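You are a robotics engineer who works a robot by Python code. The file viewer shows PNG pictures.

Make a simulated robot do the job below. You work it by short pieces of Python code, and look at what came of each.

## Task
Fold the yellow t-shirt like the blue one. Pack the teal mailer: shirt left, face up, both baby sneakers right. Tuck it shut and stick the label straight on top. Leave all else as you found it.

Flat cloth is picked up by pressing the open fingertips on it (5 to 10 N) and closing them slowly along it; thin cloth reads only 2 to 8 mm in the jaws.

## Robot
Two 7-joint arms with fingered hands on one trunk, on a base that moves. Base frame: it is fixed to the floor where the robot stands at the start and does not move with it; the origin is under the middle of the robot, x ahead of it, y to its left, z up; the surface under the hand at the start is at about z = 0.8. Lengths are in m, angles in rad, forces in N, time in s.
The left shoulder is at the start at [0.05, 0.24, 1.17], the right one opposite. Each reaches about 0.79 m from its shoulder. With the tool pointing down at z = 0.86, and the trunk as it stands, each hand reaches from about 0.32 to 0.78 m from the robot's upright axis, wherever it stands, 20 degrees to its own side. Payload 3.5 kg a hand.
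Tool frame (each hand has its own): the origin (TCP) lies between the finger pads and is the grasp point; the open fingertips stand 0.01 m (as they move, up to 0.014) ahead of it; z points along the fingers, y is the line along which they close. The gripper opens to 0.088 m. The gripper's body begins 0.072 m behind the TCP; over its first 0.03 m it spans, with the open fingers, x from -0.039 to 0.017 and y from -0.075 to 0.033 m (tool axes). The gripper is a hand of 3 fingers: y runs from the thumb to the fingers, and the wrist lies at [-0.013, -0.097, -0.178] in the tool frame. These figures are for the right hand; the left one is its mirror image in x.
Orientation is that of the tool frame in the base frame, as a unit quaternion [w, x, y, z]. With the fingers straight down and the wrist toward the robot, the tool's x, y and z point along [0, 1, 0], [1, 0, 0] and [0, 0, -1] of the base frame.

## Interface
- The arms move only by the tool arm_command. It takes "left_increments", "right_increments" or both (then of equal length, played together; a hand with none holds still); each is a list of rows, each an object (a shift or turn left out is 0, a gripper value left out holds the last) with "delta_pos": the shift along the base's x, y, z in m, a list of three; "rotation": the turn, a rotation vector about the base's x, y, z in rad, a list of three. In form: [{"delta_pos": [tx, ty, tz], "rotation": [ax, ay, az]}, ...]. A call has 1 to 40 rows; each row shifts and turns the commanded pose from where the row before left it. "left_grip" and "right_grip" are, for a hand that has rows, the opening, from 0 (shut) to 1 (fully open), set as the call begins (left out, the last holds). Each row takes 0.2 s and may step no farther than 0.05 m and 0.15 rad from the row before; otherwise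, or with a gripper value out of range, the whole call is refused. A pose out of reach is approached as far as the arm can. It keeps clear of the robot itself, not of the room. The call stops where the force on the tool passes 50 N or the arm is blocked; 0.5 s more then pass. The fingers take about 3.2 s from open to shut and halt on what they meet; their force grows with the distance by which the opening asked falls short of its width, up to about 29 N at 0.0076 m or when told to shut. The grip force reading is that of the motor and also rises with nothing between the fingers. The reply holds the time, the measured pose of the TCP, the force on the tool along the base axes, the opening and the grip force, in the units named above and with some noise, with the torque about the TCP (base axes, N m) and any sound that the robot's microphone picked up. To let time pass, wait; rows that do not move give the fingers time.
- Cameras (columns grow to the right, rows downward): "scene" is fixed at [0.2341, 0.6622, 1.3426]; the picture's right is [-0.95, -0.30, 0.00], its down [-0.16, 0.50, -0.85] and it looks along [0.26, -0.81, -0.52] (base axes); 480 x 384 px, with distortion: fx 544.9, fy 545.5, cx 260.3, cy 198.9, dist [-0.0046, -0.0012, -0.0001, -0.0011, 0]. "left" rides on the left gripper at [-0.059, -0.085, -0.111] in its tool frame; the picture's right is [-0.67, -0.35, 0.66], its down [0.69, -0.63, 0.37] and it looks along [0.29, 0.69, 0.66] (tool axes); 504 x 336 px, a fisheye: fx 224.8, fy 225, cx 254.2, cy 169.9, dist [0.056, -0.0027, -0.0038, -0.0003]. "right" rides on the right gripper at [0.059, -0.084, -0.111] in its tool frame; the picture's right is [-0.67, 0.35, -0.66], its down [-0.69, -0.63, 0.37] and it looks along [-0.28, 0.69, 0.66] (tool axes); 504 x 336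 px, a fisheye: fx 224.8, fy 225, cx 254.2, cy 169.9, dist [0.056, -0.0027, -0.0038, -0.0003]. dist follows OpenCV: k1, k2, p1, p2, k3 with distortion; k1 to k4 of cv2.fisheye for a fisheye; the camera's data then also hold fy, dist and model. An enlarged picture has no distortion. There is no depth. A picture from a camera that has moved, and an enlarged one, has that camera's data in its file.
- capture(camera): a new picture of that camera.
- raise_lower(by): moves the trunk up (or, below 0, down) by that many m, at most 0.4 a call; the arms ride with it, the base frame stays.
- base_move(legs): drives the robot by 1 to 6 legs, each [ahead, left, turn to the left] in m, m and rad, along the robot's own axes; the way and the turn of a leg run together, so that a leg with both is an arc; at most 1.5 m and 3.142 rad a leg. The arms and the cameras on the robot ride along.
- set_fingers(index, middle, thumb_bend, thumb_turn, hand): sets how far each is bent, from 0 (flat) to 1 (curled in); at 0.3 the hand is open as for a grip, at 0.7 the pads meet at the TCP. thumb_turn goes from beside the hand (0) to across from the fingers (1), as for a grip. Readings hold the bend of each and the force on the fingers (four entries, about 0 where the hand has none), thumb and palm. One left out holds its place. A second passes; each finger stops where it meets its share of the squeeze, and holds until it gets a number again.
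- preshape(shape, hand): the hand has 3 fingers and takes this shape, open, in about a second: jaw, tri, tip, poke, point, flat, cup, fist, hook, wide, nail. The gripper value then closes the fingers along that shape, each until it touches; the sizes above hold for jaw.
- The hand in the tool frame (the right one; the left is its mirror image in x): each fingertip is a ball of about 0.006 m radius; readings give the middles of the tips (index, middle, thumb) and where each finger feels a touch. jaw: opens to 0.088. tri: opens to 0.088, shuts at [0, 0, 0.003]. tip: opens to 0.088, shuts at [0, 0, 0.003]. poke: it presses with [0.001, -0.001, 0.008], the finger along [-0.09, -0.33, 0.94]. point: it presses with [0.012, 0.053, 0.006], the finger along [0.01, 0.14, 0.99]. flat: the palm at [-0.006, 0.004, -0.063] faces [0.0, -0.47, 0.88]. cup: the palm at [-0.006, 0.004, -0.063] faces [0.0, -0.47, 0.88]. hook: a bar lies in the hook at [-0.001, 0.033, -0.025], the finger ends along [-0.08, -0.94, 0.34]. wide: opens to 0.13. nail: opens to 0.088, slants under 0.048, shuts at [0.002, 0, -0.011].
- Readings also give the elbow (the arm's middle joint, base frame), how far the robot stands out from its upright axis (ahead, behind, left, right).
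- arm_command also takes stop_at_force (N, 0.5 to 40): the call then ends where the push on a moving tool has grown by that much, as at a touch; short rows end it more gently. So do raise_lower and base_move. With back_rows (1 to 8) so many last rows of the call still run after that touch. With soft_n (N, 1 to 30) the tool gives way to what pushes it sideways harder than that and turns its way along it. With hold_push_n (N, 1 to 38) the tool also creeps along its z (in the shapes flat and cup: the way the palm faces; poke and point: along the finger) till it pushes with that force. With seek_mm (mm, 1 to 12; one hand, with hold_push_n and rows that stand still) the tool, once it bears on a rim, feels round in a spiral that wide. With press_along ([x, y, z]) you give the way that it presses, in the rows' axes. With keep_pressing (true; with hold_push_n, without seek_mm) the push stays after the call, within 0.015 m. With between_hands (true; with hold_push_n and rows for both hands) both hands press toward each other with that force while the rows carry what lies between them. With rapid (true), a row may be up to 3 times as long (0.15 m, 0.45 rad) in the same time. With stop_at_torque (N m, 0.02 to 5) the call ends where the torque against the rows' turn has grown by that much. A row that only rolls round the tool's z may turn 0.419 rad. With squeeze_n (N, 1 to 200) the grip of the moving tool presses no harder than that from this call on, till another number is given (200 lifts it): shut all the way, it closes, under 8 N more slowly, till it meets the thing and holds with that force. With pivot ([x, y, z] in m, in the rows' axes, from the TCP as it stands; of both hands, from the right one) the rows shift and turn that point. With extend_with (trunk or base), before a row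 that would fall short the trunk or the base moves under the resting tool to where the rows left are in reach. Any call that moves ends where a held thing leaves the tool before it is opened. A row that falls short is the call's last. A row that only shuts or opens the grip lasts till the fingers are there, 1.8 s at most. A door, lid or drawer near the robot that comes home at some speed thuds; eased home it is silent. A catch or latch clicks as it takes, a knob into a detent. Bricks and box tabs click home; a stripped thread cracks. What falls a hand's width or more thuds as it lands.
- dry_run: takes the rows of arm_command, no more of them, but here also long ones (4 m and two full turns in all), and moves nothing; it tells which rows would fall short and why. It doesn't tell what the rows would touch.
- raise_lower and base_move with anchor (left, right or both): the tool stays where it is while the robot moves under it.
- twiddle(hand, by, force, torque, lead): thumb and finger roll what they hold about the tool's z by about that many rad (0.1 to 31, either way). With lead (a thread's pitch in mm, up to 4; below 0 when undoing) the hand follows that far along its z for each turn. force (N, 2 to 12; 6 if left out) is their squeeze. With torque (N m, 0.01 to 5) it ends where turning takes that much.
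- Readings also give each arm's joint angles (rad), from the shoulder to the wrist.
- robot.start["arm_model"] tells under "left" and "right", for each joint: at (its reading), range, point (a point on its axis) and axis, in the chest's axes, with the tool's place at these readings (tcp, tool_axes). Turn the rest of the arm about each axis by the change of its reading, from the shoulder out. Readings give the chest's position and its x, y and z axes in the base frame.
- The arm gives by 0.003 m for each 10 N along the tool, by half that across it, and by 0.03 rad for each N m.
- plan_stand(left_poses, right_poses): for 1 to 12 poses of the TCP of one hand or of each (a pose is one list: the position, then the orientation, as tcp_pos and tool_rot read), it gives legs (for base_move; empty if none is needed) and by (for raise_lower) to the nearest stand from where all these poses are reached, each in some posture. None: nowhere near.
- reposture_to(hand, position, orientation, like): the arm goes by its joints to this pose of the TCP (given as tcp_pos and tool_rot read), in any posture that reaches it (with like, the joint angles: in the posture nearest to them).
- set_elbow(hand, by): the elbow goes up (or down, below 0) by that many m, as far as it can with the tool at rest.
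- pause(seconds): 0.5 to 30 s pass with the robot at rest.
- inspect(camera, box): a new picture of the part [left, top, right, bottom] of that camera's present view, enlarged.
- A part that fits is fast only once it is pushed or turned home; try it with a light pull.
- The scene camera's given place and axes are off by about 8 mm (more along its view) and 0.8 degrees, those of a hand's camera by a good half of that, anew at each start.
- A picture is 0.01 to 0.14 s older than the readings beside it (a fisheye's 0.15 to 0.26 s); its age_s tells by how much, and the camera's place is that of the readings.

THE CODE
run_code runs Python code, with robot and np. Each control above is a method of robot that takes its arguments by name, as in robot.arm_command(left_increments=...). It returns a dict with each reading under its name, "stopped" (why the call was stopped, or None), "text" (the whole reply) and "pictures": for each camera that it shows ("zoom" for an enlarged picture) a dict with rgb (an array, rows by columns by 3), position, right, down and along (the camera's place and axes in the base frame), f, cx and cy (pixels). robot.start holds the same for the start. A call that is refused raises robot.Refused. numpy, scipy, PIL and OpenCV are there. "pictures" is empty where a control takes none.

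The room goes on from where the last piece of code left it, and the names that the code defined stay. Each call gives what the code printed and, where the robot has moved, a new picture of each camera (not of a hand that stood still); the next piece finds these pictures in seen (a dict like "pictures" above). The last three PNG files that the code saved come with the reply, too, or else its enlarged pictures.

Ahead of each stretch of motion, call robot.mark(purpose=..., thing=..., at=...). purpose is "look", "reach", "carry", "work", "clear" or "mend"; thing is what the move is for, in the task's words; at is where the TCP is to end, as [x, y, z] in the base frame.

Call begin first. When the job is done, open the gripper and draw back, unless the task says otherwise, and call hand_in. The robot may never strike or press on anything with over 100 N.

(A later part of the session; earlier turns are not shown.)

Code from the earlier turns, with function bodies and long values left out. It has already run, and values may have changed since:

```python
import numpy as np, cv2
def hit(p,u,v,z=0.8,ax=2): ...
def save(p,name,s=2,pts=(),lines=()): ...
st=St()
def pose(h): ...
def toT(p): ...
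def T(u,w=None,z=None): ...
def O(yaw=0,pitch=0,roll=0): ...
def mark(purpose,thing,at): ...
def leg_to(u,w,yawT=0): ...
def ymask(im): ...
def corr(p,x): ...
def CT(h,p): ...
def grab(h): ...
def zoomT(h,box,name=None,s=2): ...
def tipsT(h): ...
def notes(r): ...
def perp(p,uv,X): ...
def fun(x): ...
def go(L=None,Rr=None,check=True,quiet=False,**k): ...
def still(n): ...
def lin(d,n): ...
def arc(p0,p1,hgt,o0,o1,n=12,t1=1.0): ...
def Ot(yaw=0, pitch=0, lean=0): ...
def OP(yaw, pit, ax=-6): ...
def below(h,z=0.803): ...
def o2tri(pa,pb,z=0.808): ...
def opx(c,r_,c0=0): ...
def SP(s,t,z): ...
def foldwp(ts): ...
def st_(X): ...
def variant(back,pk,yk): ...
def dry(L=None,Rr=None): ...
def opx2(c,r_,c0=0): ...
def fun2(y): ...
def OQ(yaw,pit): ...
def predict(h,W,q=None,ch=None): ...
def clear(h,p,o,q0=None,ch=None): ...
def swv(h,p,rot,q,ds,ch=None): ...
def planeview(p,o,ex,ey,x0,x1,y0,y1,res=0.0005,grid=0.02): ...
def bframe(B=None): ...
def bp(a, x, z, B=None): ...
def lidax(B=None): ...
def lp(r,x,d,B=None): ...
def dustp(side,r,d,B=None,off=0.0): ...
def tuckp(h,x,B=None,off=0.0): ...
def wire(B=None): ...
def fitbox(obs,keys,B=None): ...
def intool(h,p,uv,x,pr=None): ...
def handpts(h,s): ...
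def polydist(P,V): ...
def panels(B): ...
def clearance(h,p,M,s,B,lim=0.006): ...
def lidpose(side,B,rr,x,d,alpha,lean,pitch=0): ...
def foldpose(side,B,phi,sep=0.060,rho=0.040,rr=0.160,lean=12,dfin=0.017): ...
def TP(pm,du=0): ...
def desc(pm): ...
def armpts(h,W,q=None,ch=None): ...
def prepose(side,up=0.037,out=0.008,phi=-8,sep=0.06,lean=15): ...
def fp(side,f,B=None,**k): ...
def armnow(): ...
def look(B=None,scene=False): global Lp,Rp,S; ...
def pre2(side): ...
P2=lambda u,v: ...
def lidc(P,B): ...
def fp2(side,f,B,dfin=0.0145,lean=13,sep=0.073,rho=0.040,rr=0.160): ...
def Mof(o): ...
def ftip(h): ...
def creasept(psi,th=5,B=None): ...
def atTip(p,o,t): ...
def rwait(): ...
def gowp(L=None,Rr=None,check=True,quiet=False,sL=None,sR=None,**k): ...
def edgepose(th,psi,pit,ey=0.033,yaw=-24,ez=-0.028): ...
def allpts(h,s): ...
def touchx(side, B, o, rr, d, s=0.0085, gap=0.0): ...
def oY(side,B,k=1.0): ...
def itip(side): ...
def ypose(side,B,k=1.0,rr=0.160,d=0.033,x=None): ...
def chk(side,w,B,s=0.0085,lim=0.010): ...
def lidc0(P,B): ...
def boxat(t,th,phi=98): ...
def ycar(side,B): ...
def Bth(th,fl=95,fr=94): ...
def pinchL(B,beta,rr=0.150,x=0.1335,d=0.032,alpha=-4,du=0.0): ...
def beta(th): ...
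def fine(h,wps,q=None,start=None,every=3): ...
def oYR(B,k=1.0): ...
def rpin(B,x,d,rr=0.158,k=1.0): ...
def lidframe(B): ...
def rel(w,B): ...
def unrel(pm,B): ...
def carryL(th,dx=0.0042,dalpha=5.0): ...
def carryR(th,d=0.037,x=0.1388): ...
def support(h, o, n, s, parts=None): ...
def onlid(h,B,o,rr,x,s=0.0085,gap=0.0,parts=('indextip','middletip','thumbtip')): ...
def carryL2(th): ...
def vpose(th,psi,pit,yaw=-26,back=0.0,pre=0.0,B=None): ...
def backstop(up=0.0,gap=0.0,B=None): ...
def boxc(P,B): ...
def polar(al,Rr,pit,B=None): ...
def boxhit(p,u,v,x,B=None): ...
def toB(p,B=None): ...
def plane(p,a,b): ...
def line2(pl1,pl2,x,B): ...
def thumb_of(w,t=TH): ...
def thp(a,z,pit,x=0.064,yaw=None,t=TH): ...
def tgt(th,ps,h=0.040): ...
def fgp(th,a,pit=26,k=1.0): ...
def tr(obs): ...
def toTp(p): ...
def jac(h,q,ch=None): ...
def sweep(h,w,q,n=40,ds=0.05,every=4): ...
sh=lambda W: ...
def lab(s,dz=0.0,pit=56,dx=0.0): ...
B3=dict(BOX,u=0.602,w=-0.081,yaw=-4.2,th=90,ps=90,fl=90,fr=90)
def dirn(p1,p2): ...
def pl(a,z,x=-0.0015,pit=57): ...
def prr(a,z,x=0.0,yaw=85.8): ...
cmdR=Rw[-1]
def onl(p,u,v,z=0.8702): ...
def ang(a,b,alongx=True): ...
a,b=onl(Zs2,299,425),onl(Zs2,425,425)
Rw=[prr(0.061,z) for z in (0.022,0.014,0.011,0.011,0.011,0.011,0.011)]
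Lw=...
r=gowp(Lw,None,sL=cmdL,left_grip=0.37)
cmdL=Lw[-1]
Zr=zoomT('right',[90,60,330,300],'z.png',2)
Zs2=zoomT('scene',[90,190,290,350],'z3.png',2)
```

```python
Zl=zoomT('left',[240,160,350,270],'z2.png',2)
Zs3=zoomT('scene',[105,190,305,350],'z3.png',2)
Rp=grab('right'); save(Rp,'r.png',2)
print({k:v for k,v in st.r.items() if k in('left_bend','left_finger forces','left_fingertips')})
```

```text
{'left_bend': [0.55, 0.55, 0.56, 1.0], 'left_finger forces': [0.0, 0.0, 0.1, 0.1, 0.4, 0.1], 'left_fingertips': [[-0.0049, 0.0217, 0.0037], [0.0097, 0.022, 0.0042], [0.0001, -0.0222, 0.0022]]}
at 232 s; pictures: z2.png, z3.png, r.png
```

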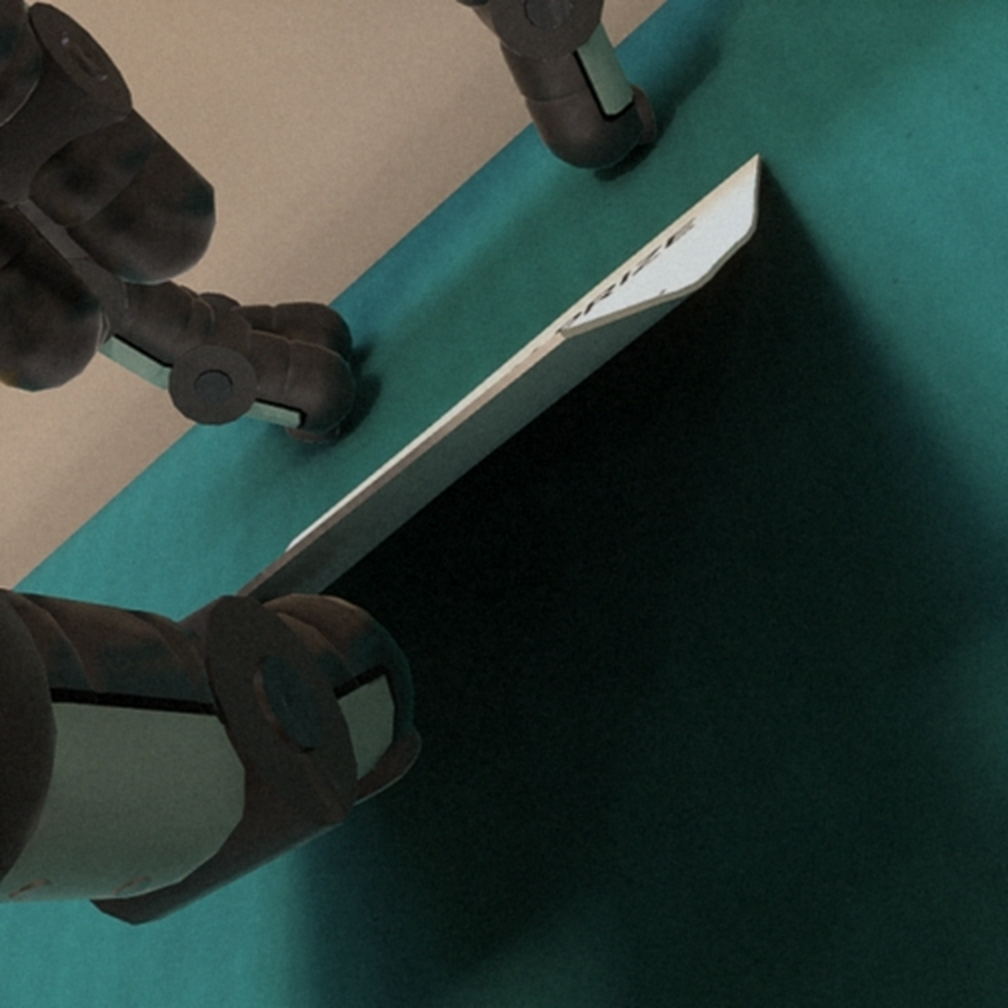

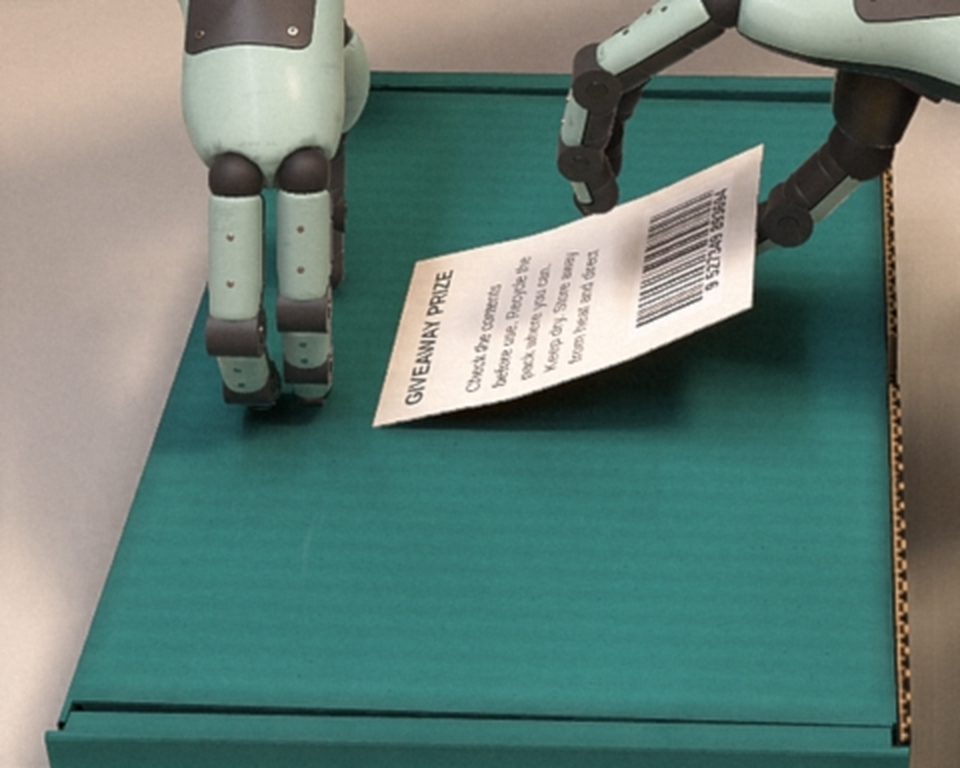

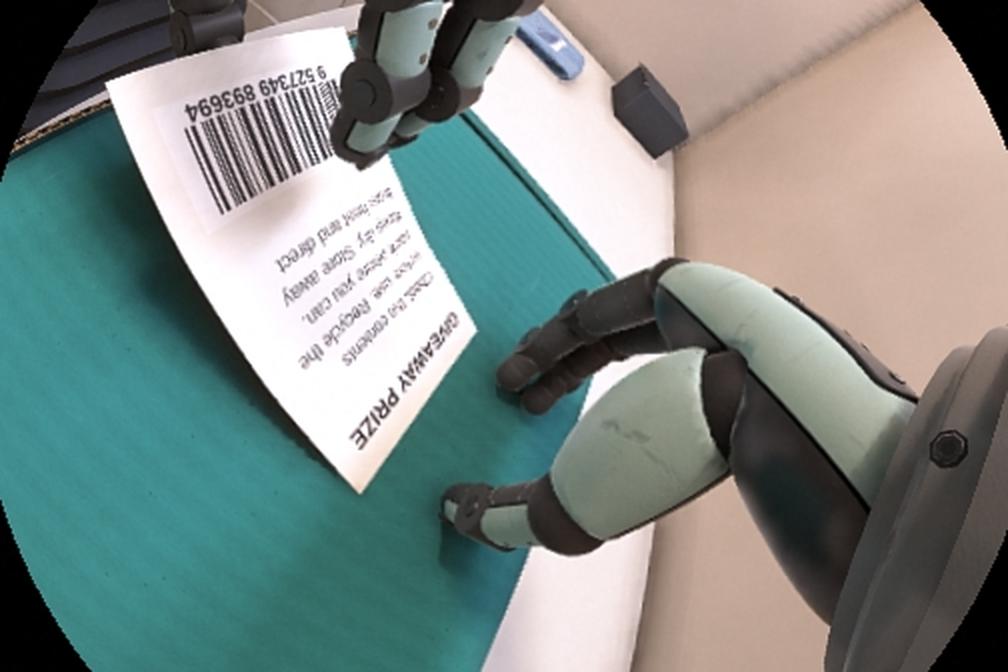

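```python
cBL,cFL=hit(Zs3,*P2(44,733),0.870),hit(Zs3,*P2(912,745),0.870)
print(toB(cBL,B3),toB(cFL,B3))
d=cBL-cFL; yw=np.degrees(np.arctan2(d[1],d[0])); print('yaw',yw, 'before', np.degrees(np.arctan2(*(hit(Zs2,*P2(24,735),0.87)-hit(Zs2,*P2(889,738),0.87))[[1,0]])) if 0 else '')
e_u=np.array([np.cos(np.radians(yw)),np.sin(np.radians(yw)),0]); e_w=np.array([-e_u[1],e_u[0],0])
hc=cBL-0.150*e_w-0.0008*e_u
B4=dict(B3,u=hc[0],w=hc[1],yaw=yw); print(B4)
for nm,o in {'FR':[(Zr,465,715),(Zl,759,154),(Zs3,415,262)],'FL':[(Zr,667,437),(Zs3,373,426)],'NR':[(Rp,106,82),(Zl,566,332),(Zs3,763,144)],'NL':[(Rp,344,27),(Zs3,751,307)]}.items():
    X,e=tr(o); print(nm,toB(X,B4).round(4),e)
def onl(p,u,v,z=0.8695): return toB(hit(p,*P2(u,v),z),B4)[:2]
a,b=onl(Zr,465,715),onl(Zr,667,437); print('right cam: far edge',a.round(4),b.round(4),ang(a,b),' back edge',ang(onl(Zr,691,1005),onl(Zr,848,520)))
a,b=onl(Zs3,415,262),onl(Zs3,373,426); print('scene: far edge',a.round(4),b.round(4),ang(a,b),' back edge',ang(onl(Zs3,207,288),onl(Zs3,64,708)))
print([toB(t,B4).round(4) for t in tipsT('left')]); print([toB(t,B4).round(4) for t in tipsT('right')])
```

```text
[ 0.02110116  0.14937111 -0.001     ] [ 0.22841013  0.15200146 -0.001     ]
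yaw -4.926931254363242 before 
{'u': np.float64(0.5782153462498706), 'w': np.float64(-0.07986166155364839), 'yaw': np.float64(-4.926931254363242), 'th': 90, 'fl': 90, 'fr': 90, 'ps': 90}
FR [ 0.0639 -0.0395  0.0003] [0.5 0.4 0.2]
FL [ 0.0619  0.0363 -0.    ] [0. 0.]
NR [ 0.1681 -0.0366  0.0464] [0.3 0.4 0.4]
NL [0.1664 0.0397 0.0449] [0.3 0.3]
right cam: far edge [ 0.0637 -0.0393] [0.0614 0.0378] -1.7  back edge 0.31
scene: far edge [ 0.0632 -0.042 ] [0.0615 0.0346] -1.26  back edge -0.4
[array([ 0.1223, -0.0073,  0.0572]), array([0.1222, 0.0073, 0.057 ]), array([ 0.1597, -0.0034,  0.034 ])]
[array([0.0426, 0.026 , 0.0066]), array([0.0288, 0.0271, 0.0064]), array([ 0.0377, -0.0243,  0.0065])]
at 232 s; pictures: none, as the robot has not moved
```

```python
def prr(a,z,x=0.0,yaw=None): return (T(bp(a,x,z,B4)),O(B4['yaw']+90 if yaw is None else yaw,0))
pR=pose('right'); bR=toB(toT(pR[0]),B4); print(bR)
Rw=[prr(bR[0]+(0.064-bR[0])*f,z,bR[1]*(1-f)-0.001*f) for f,z in [(0,0.014),(0.03,0.021),(0.2,0.025),(0.45,0.026),(0.7,0.026),(0.9,0.025),(1,0.024)]]
dT=bp(0.149,-0.006,0.013,B4)-bp(0.1597,-0.0034,0.034,B4)
Lw=[(cmdL[0]+T(dT*f),cmdL[1]) for f in (0.03,0.12,0.3,0.52,0.74,0.92,1.0)]
mark('mend','label',Lw[-1][0])
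r=gowp(Lw,Rw,sL=cmdL); cmdL=Lw[-1]; cmdR=Rw[-1]
print(r.get('left_touch'),r.get('right_touch'))
print([toB(t,B4).round(4) for t in tipsT('left')]); print([toB(t,B4).round(4) for t in tipsT('right')])
Zr=zoomT('right',[90,60,330,300],'z.png',2)
Zl=zoomT('left',[240,160,350,270],'z2.png',2)
Zs3=zoomT('scene',[105,190,305,350],'z3.png',2)
```

```text
[0.037802   0.00146675 0.0095    ]
t 234.6 stopped None base [-0.0269, 0.1208, 0.362] trunk [-0.25, 0.205]
  left T [ 0.4458 -0.0749  0.8991] yaw/pitch/roll [-3.2 33.9 -0. ] F [-0.6  1.2  0.9] w 0.0312 gf 0.1 ff [0.1, 0.0, 0.0, 0.0, 0.5, 0.1] elbT [0.311 0.231 1.031]
  right T [ 0.5145 -0.0757  0.8917] yaw/pitch/roll [85.3 -0.2  0.1] F [ 0.6 -1.   0.7] w 0.0387 gf 0.0 ff [0.1, 0.0, 0.1, 0.0, 0.0, 0.1] elbT [ 0.267 -0.309  1.039]
NOTES ["left joints allow a turn about the tool's z of: [1.745, -0.175]", "right joints allow a turn about the tool's z of: [2.269, -3.665]", 'stops so far: 1']
[None, None, [0.0001, -0.0173, -0.0006]] None
[array([ 0.1122, -0.0108,  0.0371]), array([0.1121, 0.0039, 0.0369]), array([ 0.1505, -0.0063,  0.0121])]
[array([0.0684, 0.0232, 0.0176]), array([0.0546, 0.0242, 0.0174]), array([ 0.0639, -0.0272,  0.0179])]
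at 235 s; pictures: scene, right, left, z.png, z2.png, z3.png
```

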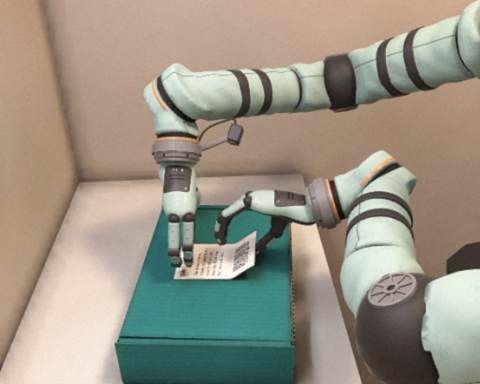

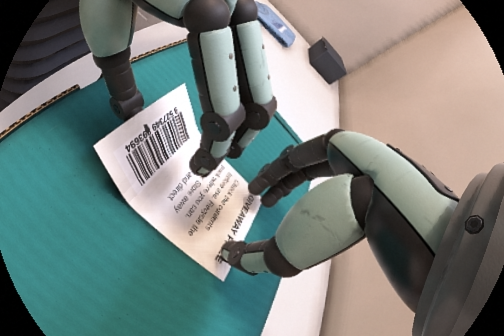

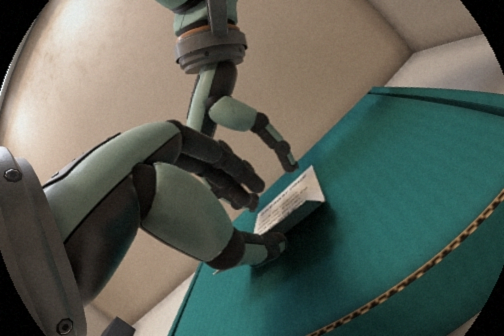

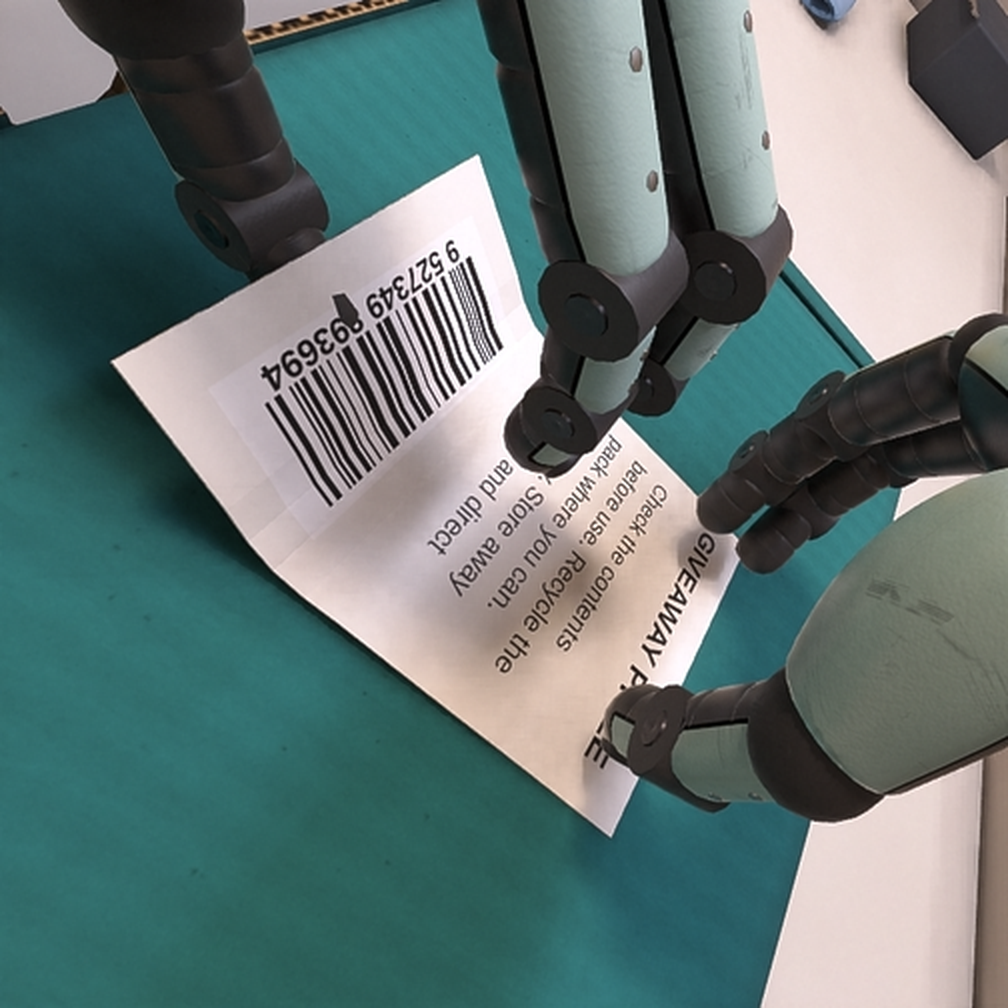

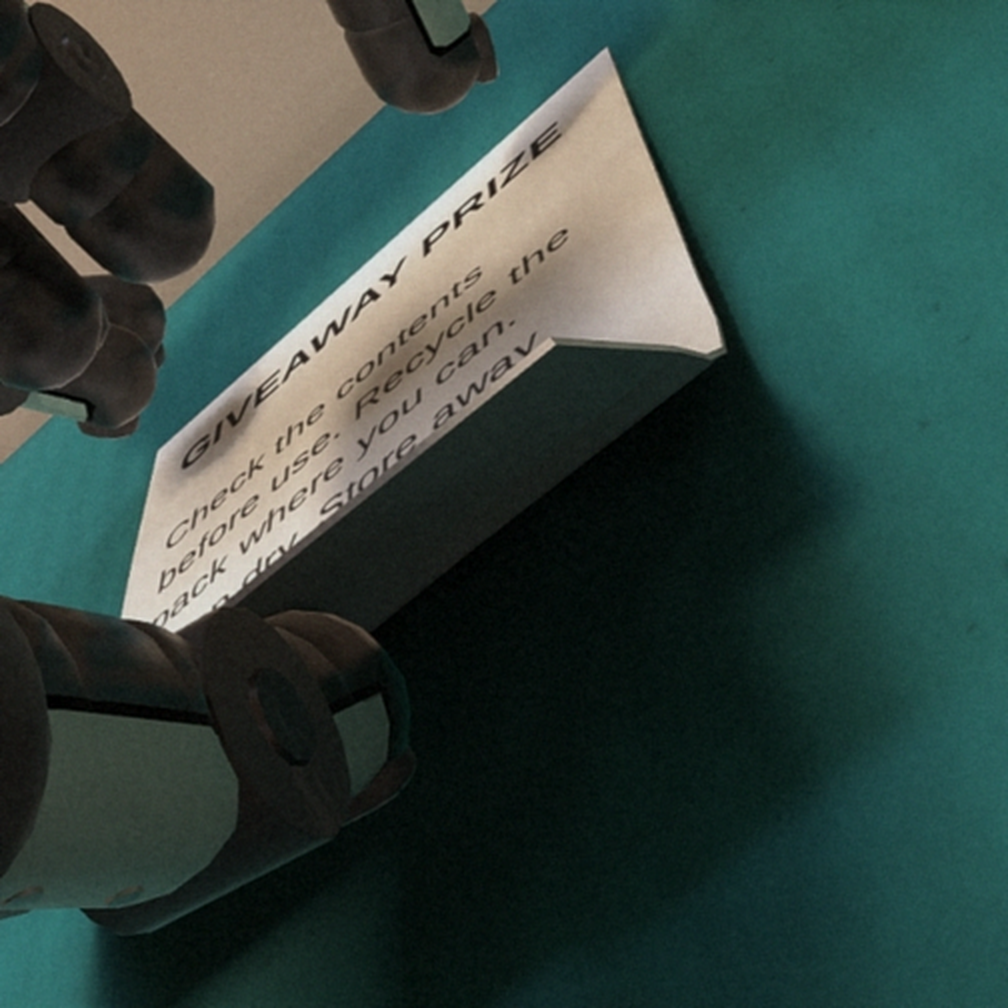

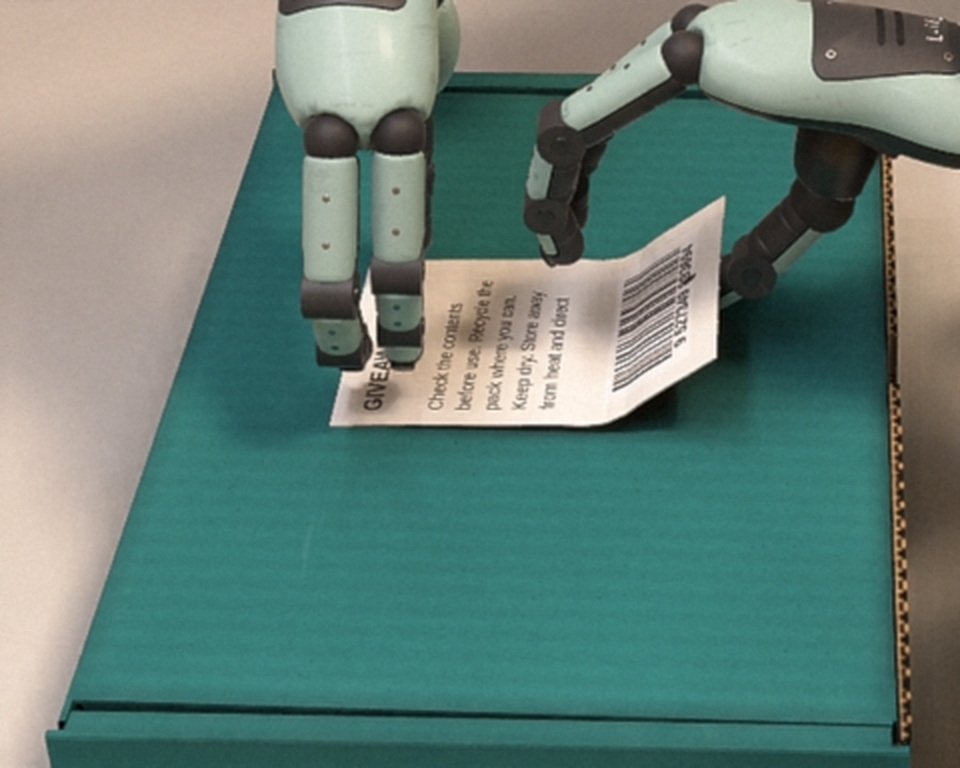

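```python
a,b=onl(Zr,612,837),onl(Zr,738,566); print('right cam: far edge',a.round(4),b.round(4),ang(a,b),' back edge',ang(onl(Zr,763,1005),onl(Zr,810,822)),ang(onl(Zr,763,1005),onl(Zr,900,490)))
a,b=onl(Zr,612,837),onl(Zr,330,618); print('right cam: side',b.round(4),ang(a,b,False))
a,b=onl(Zl,608,48),onl(Zl,158,448); print('left cam: far edge',a.round(4),b.round(4),ang(a,b),' back edge',ang(onl(Zl,496,2),onl(Zl,2,462)))
a,b=onl(Zs3,372,266),onl(Zs3,330,425); print('scene: far edge',a.round(4),b.round(4),ang(a,b),' back edge',ang(onl(Zs3,274,88),onl(Zs3,64,708)))
a,b=onl(Zs3,330,425),onl(Zs3,600,426); print('scene side',b.round(4),ang(a,b,False),ang(onl(Zs3,80,702),onl(Zs3,890,722),False),ang(onl(Zs3,44,733),onl(Zs3,912,745),False))
```

```text
right cam: far edge [ 0.0486 -0.0394] [0.0479 0.0314] -0.57  back edge 0.79 -0.01
right cam: side [ 0.1149 -0.0389] -0.44
left cam: far edge [ 0.0448 -0.0385] [0.0428 0.04  ] -1.47  back edge -0.82
scene: far edge [ 0.0505 -0.0398] [0.0495 0.0344] -0.75  back edge -0.33
scene side [0.1242 0.0335] 0.68 -0.85 -0.0
at 235 s; pictures: none, as the robot has not moved
```

```python
Rw=[prr(0.068,z,-0.001) for z in (0.017,0.011,0.0095,0.0095,0.0095,0.0095,0.0095)]
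mark('work','label',prr(0.068,0.008)[0])
r=gowp(None,Rw,sR=cmdR,hold_push_n=11,keep_pressing=True)
print(r.get('right_touch'),r.get('left_touch'),toB(toT(pose('right')[0]),B4))
Zs3=zoomT('scene',[105,190,305,350],'z3.png',2)
```

```text
t 236.4 stopped None base [-0.0269, 0.1208, 0.362] trunk [-0.25, 0.205]
  left T [ 0.4452 -0.0749  0.8994] yaw/pitch/roll [-3.3 33.9 -0.1] F [-0.9  0.1  0.6] w 0.0314 gf 0.0 ff [0.0, 0.1, 0.0, 0.0, 0.5, 0.1] elbT [0.311 0.231 1.031]
  right T [ 0.511  -0.075   0.8801] yaw/pitch/roll [85.3  0.2 -0.1] F [ 1.2 -2.2 11. ] w 0.0392 gf 0.1 ff [1.3, 4.5, 0.0, 0.0, 5.1, 0.0] elbT [ 0.262 -0.308  1.032]
NOTES ["right joints allow a turn about the tool's z of: [2.094, -3.665]", 'stops so far: 1']
[[0.0088, 0.0263, 0.0101], [-0.0096, 0.0241, 0.0096], [0.0036, -0.0297, 0.0097]] [None, None, [-0.0011, -0.021, -0.0082]] [ 0.06742235 -0.00092601  0.0091    ]
at 236 s; pictures: scene, right, z3.png
```

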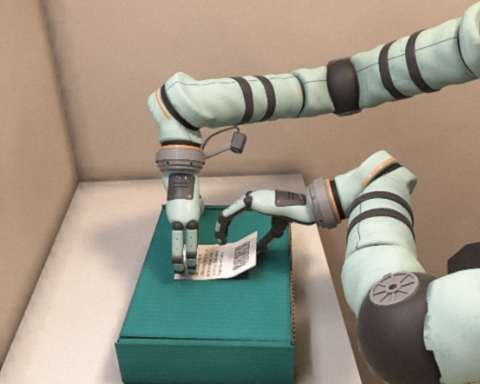

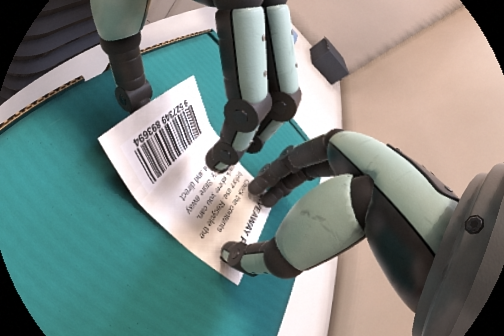

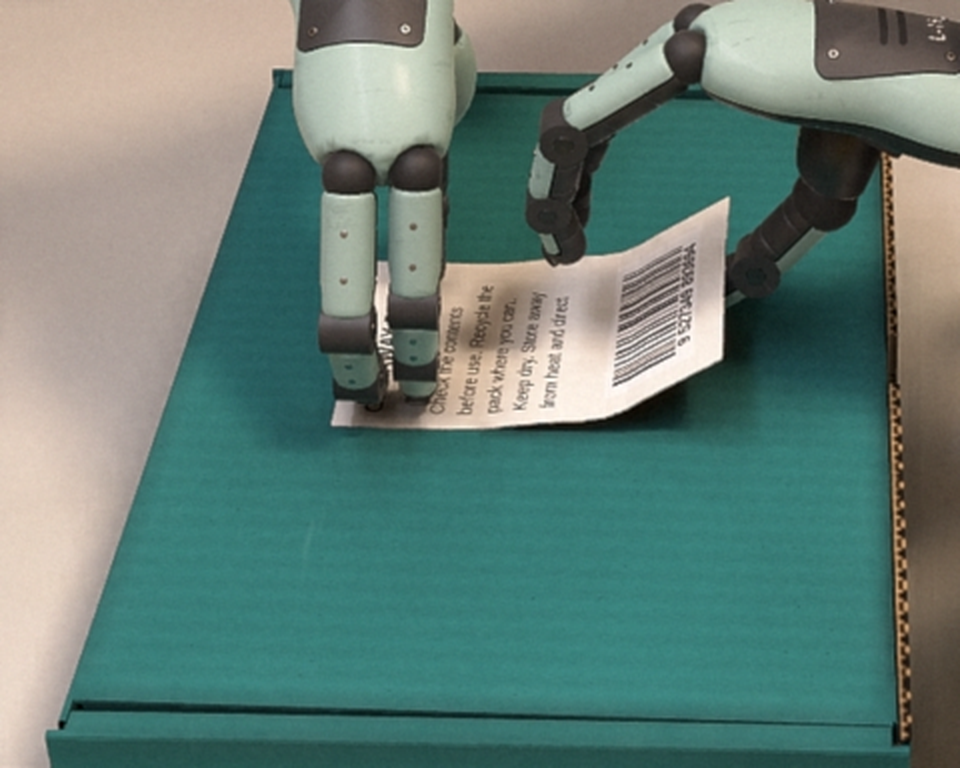

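```python
TT=np.array([0.0001,-0.0222,0.0022])
def tl(a,z,pit,x=-0.0045): return atTip(bp(a,x,z,B4),O(-3.2,pit),TT)
t0=toB(toT(cmdL[0])+Mof(cmdL[1])@TT,B4); print(t0)
Lw=[tl(0.154,0.0125,33,-0.006),tl(0.160,0.0125,31,-0.0055),tl(0.167,0.013,28,-0.005),tl(0.173,0.014,25),tl(0.178,0.016,22)]
mark('clear','label',Lw[-1][0])
r=gowp(Lw,None,sL=cmdL,stop_at_force=6); cmdL=Lw[-1]
print(r.get('left_touch'),r.get('right_touch'))
print([toB(t,B4).round(4) for t in tipsT('left')])
Zr=zoomT('right',[90,60,330,300],'z.png',2)
Zs3=zoomT('scene',[105,190,305,350],'z3.png',2)
```

```text
[ 0.14962025 -0.00734734  0.01376203]
t 238.2 stopped None base [-0.0269, 0.1208, 0.362] trunk [-0.25, 0.205]
  left T [ 0.42   -0.0697  0.8972] yaw/pitch/roll [-3.9 21.8 -0.1] F [0.8 0.7 1.1] w 0.0315 gf 0.0 ff [0.0, 0.0, 0.1, 0.0, 0.1, 0.1] elbT [0.323 0.235 1.047]
  right T [ 0.5107 -0.0749  0.8802] yaw/pitch/roll [85.3  0.2 -0.1] F [ 0.9 -1.3 10. ] w 0.0398 gf 0.1 ff [0.1, 9.1, 0.0, 0.1, 0.6, 0.0] elbT [ 0.262 -0.308  1.033]
NOTES ["left joints allow a turn about the tool's z of: [1.745, -0.349]", 'stops so far: 1']
None [None, [-0.0097, 0.0236, 0.0102], [0.0039, -0.0288, 0.0091]]
[array([ 0.1369, -0.0079,  0.0308]), array([0.1367, 0.0067, 0.0305]), array([ 0.179 , -0.0037,  0.0144])]
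at 238 s; pictures: scene, left, z.png, z3.png
```

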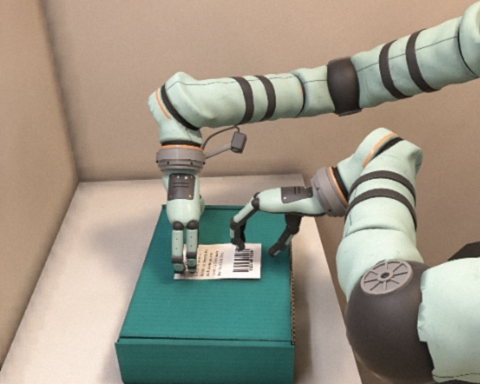

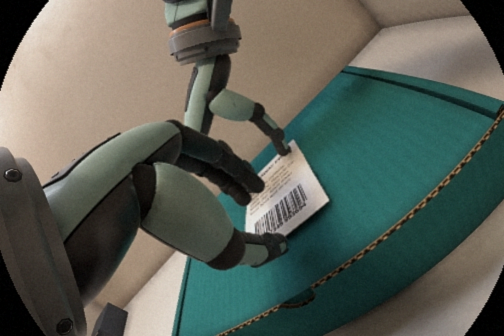

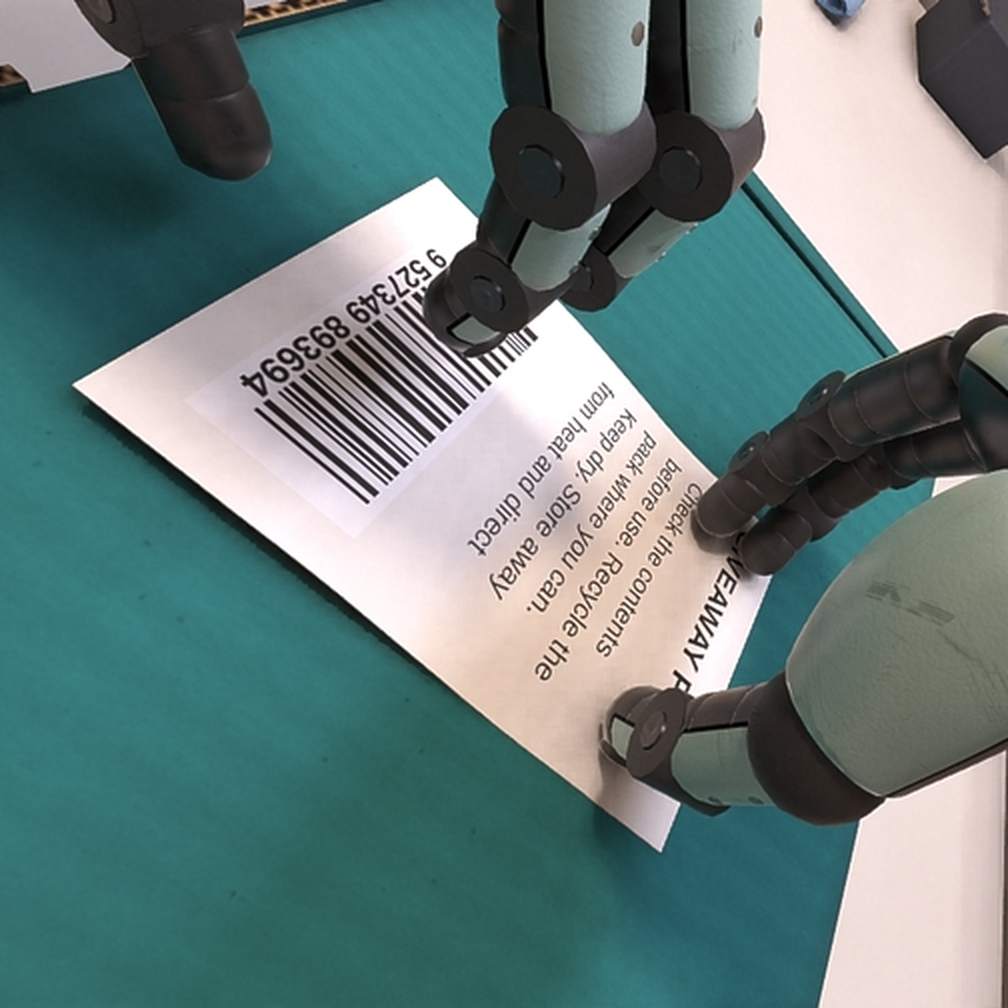

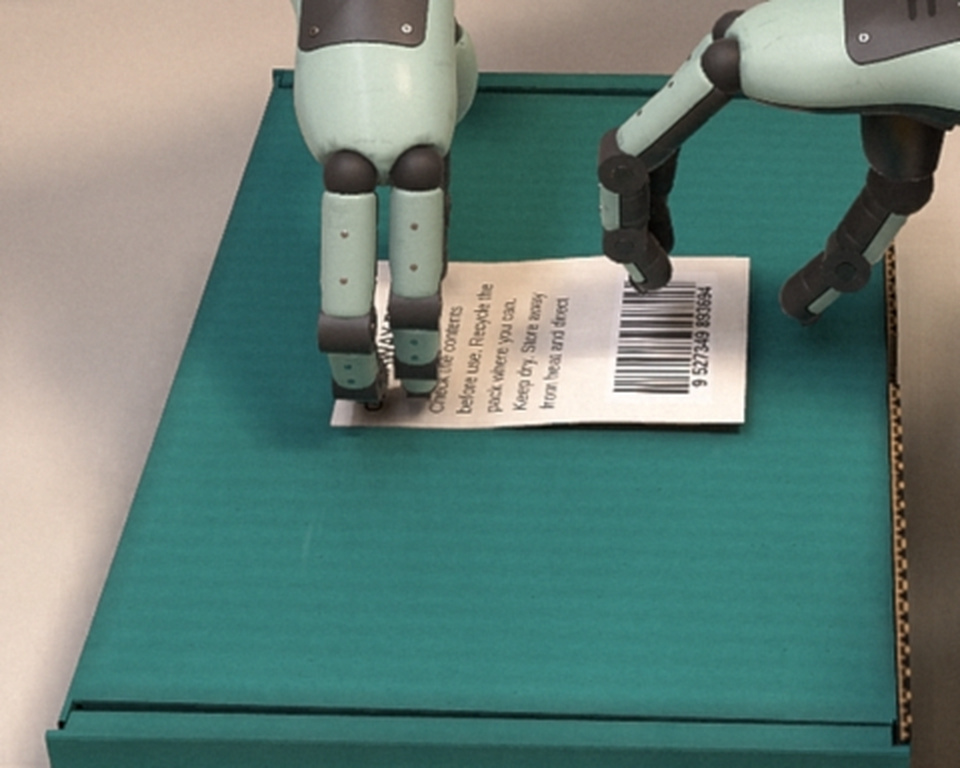

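```python
def lt(a,z,pit): return (T(bp(a,-0.003,z,B4)),O(B4['yaw'],pit))
print(toB(toT(cmdL[0]),B4))
Lw=[lt(0.154,0.0275,18),lt(0.145,0.027,12),lt(0.136,0.0235,6),lt(0.131,0.018,2),lt(0.1295,0.014,1)]
mark('work','label',lt(0.1295,0.007,1)[0])
r=gowp(Lw,None,sL=cmdL,quiet=True); cmdL=Lw[-1]
Lw=[lt(0.1295,z,1) for z in (0.0105,0.009,0.009,0.009,0.009,0.009,0.009)]
r=gowp(Lw,None,sL=cmdL,hold_push_n=13)
print(r.get('left_touch'),r.get('right_touch'))
print([toB(t,B4).round(4) for t in tipsT('left')])
Zr=zoomT('right',[90,60,330,300],'z.png',2)
Zs3=zoomT('scene',[105,190,305,350],'z3.png',2)
```

```text
[ 0.15824661 -0.00400449  0.02635607]
t 241.6 stopped None base [-0.0269, 0.1208, 0.362] trunk [-0.25, 0.205]
  left T [ 0.4484 -0.0713  0.8791] yaw/pitch/roll [-5.2  1.3 -0.3] F [-0.2  0.4 14.7] w 0.0324 gf 0.1 ff [9.8, 3.0, 0.0, 0.1, 1.0, 0.0] elbT [0.35  0.234 1.112]
  right T [ 0.5103 -0.0746  0.8801] yaw/pitch/roll [85.3  0.2 -0.1] F [ 1.1 -1.7 12. ] w 0.0392 gf 0.1 ff [2.3, 6.5, 0.0, 0.0, 2.7, 0.1] elbT [ 0.262 -0.308  1.032]
NOTES ["left joints allow a turn about the tool's z of: [2.269, -0.349]", 'stops so far: 1']
[[-0.0077, 0.0231, 0.0099], [0.008, 0.0206, 0.0103], [-0.0027, -0.0258, 0.0109]] [[0.0082, 0.0272, 0.0096], [-0.0096, 0.0243, 0.0096], [0.0038, -0.0287, 0.0106]]
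[array([ 0.1084, -0.0082,  0.0043]), array([0.1076, 0.0064, 0.0054]), array([ 0.153 , -0.0029,  0.0055])]
at 242 s; pictures: scene, left, z.png, z3.png
```

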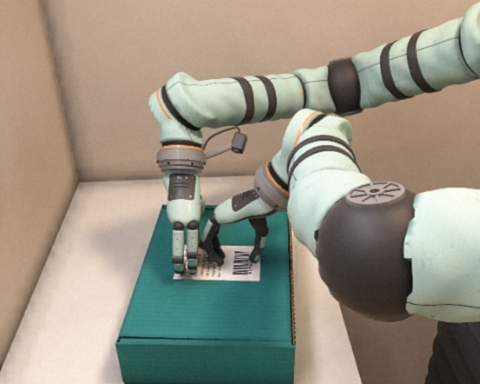

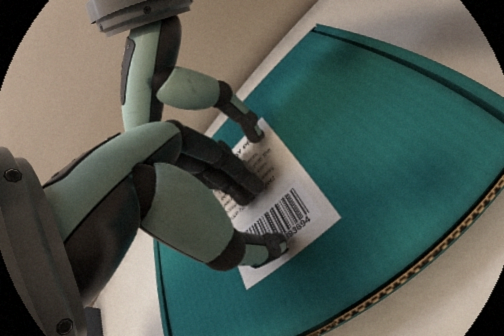

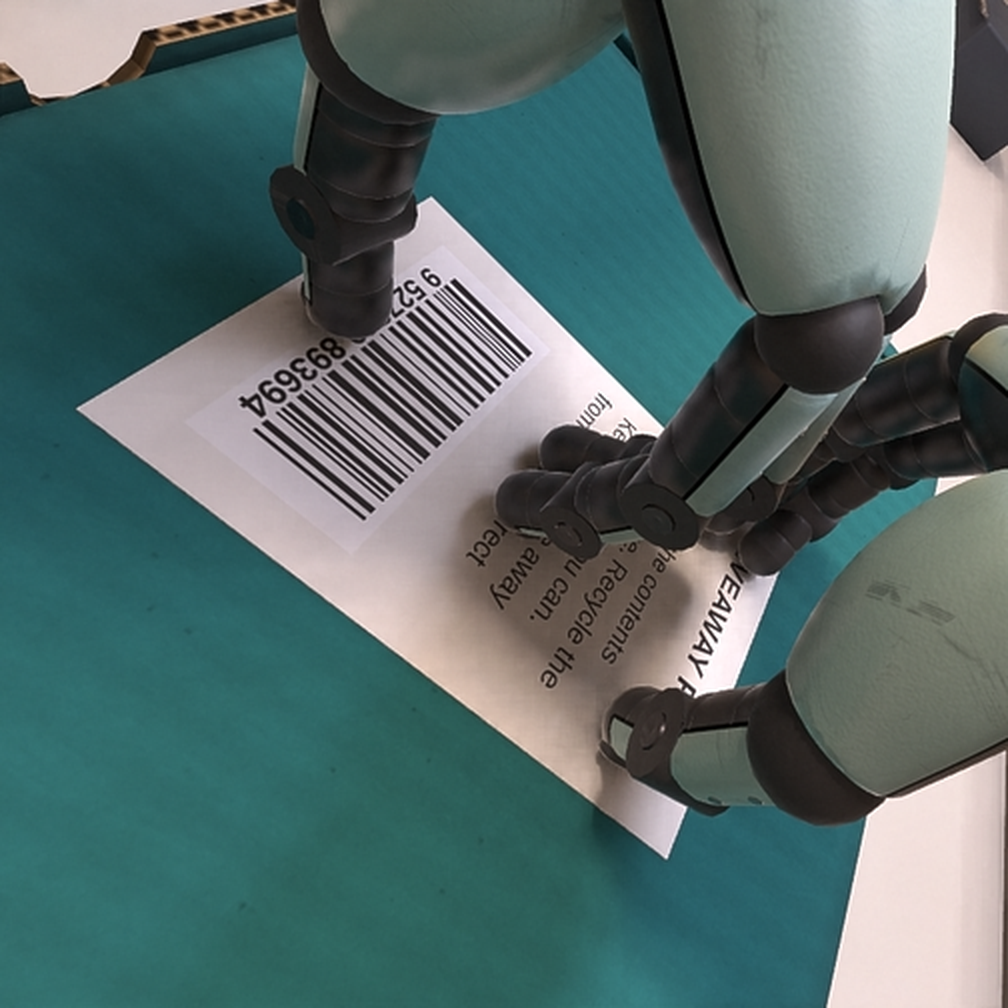

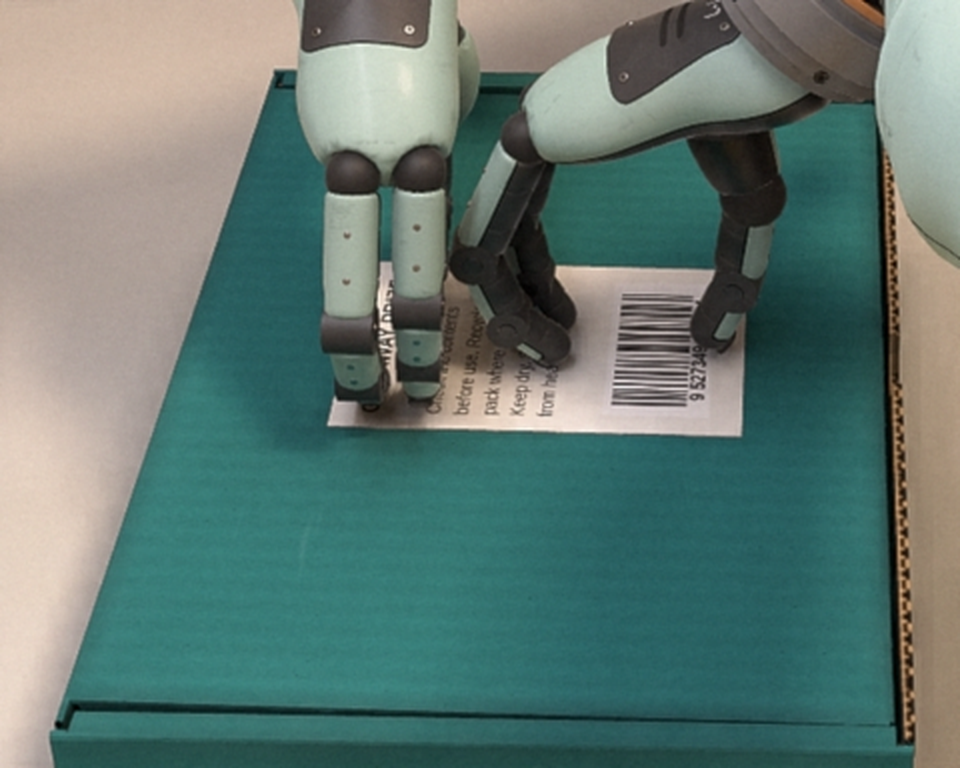

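```python
Zc=zoomT('scene',[105,320,175,376],'z.png',2)
pR=pose('right'); pL=pose('left')
oR=pR[1]
WR=[(T(toT(pR[0])+np.array(d)),oR) for d in [(0,0,0.008),(0.003,0.001,0.03),(0.012,0.005,0.07),(0.03,0.012,0.11),(0.045,0.018,0.13)]]
print(armpts('right',WR)[0])
WL=[(T(0.445,-0.068,0.90),O(-5,7)),(T(0.445,-0.03,0.95),O(-4,10)),(T(0.46,0.10,0.99),O(0,12)),(T(0.47,0.20,1.0),O(0,12))]
print(armpts('left',WL)[0])
```

```text
[[ 0.263 -0.309  1.035 -0.279 -0.173  1.55   2.04  -1.574  0.     0.   ]
 [ 0.269 -0.311  1.047 -0.28  -0.172  1.563  2.079 -1.601  0.001  0.   ]
 [ 0.284 -0.31   1.069 -0.278 -0.168  1.555  2.151 -1.653  0.002  0.   ]
 [ 0.303 -0.299  1.094 -0.268 -0.161  1.481  2.221 -1.718  0.003  0.   ]
 [ 0.317 -0.286  1.107 -0.258 -0.155  1.401  2.251 -1.758  0.003  0.   ]]
[[ 0.351  0.235  1.122  0.143 -0.045  1.41   1.196 -1.814  0.005  0.   ]
 [ 0.369  0.271  1.154  0.176 -0.009  1.653  1.308 -1.974  0.011  0.   ]
 [ 0.379  0.391  1.192  0.297  0.113  2.077  1.388 -2.058  0.013  0.   ]
 [ 0.344  0.496  1.2    0.403  0.213  2.287  1.275 -1.897  0.012  0.   ]]
at 242 s; pictures: z.png
```

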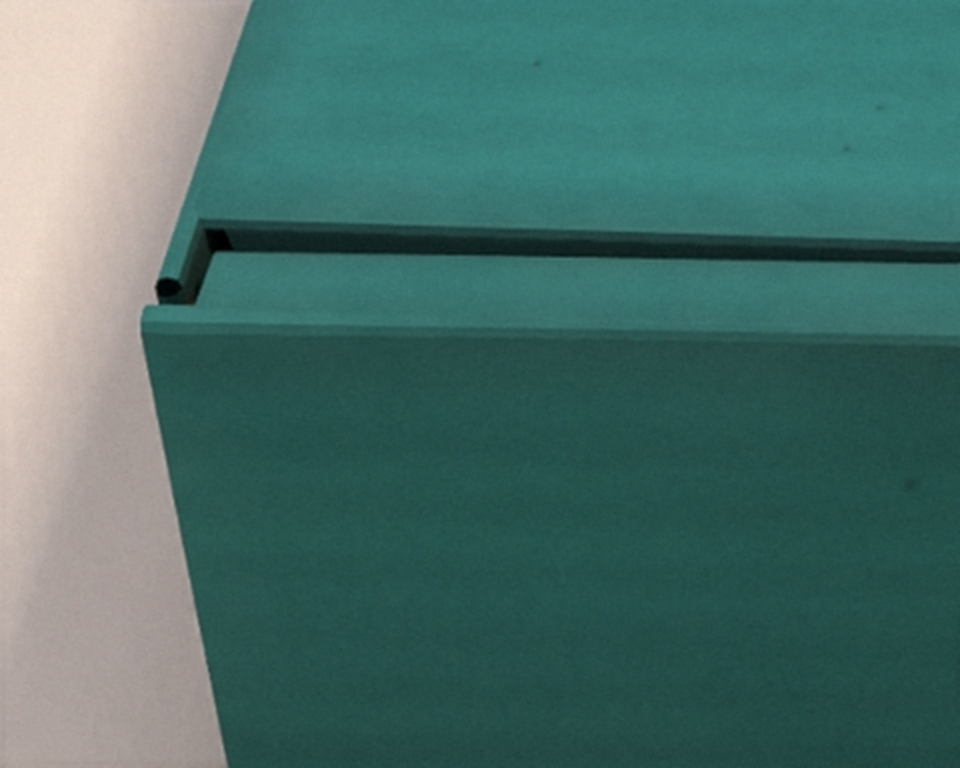

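```python
TC=np.array([-0.0027,-0.0258,0.0109]); cT=toT(pL[0])+Mof(pL[1])@TC
Lw=[atTip(cT+np.array([0,0,-0.0002*k]),O(-5.2,1.3+dp),TC) for k,dp in enumerate((1.5,3.5,5.5,6.5,6.5,6.5,6.5))]
Rw=[(T(toT(pR[0])+np.array(d)),oR) for d in [(0,0,0.006),(0.001,0.0,0.02),(0.005,0.002,0.043),(0.014,0.006,0.072),(0.028,0.011,0.10),(0.040,0.016,0.121),(0.045,0.018,0.13)]]
mark('work','label',Lw[-1][0])
r=gowp(Lw,Rw)
print(r.get('left_touch'),r.get('right_touch'))
print([toB(t,B4).round(4) for t in tipsT('left')])
Zl=zoomT('left',[210,100,380,270],'z2.png',2)
Zs3=zoomT('scene',[105,190,305,350],'z3.png',2)
```

```text
t 244.2 stopped None base [-0.0269, 0.1208, 0.362] trunk [-0.25, 0.205]
  left T [ 0.4464 -0.0713  0.8816] yaw/pitch/roll [-5.1  6.5 -0.1] F [-0.3  0.1 15.9] w 0.0327 gf 0.0 ff [0.0, 0.0, 0.1, 0.0, 15.5, 0.1] elbT [0.35  0.229 1.127]
  right T [ 0.5558 -0.0574  1.0044] yaw/pitch/roll [85.2 -0.2  0.1] F [-0.1 -0.9  0.2] w 0.039 gf 0.1 ff [0.0, 0.0, 0.0, 0.0, 0.0, 0.0] elbT [ 0.317 -0.288  1.107]
NOTES ["left joints allow a turn about the tool's z of: [1.222, -0.349]", "right joints allow a turn about the tool's z of: [2.443, -0.873]", 'stops so far: 1']
[None, None, [-0.0034, -0.0243, 0.0104]] None
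[array([ 0.1101, -0.0079,  0.01  ]), array([0.1082, 0.0061, 0.0094]), array([ 0.1542, -0.0034,  0.0068])]
at 244 s; pictures: scene, right, left, z2.png, z3.png
```

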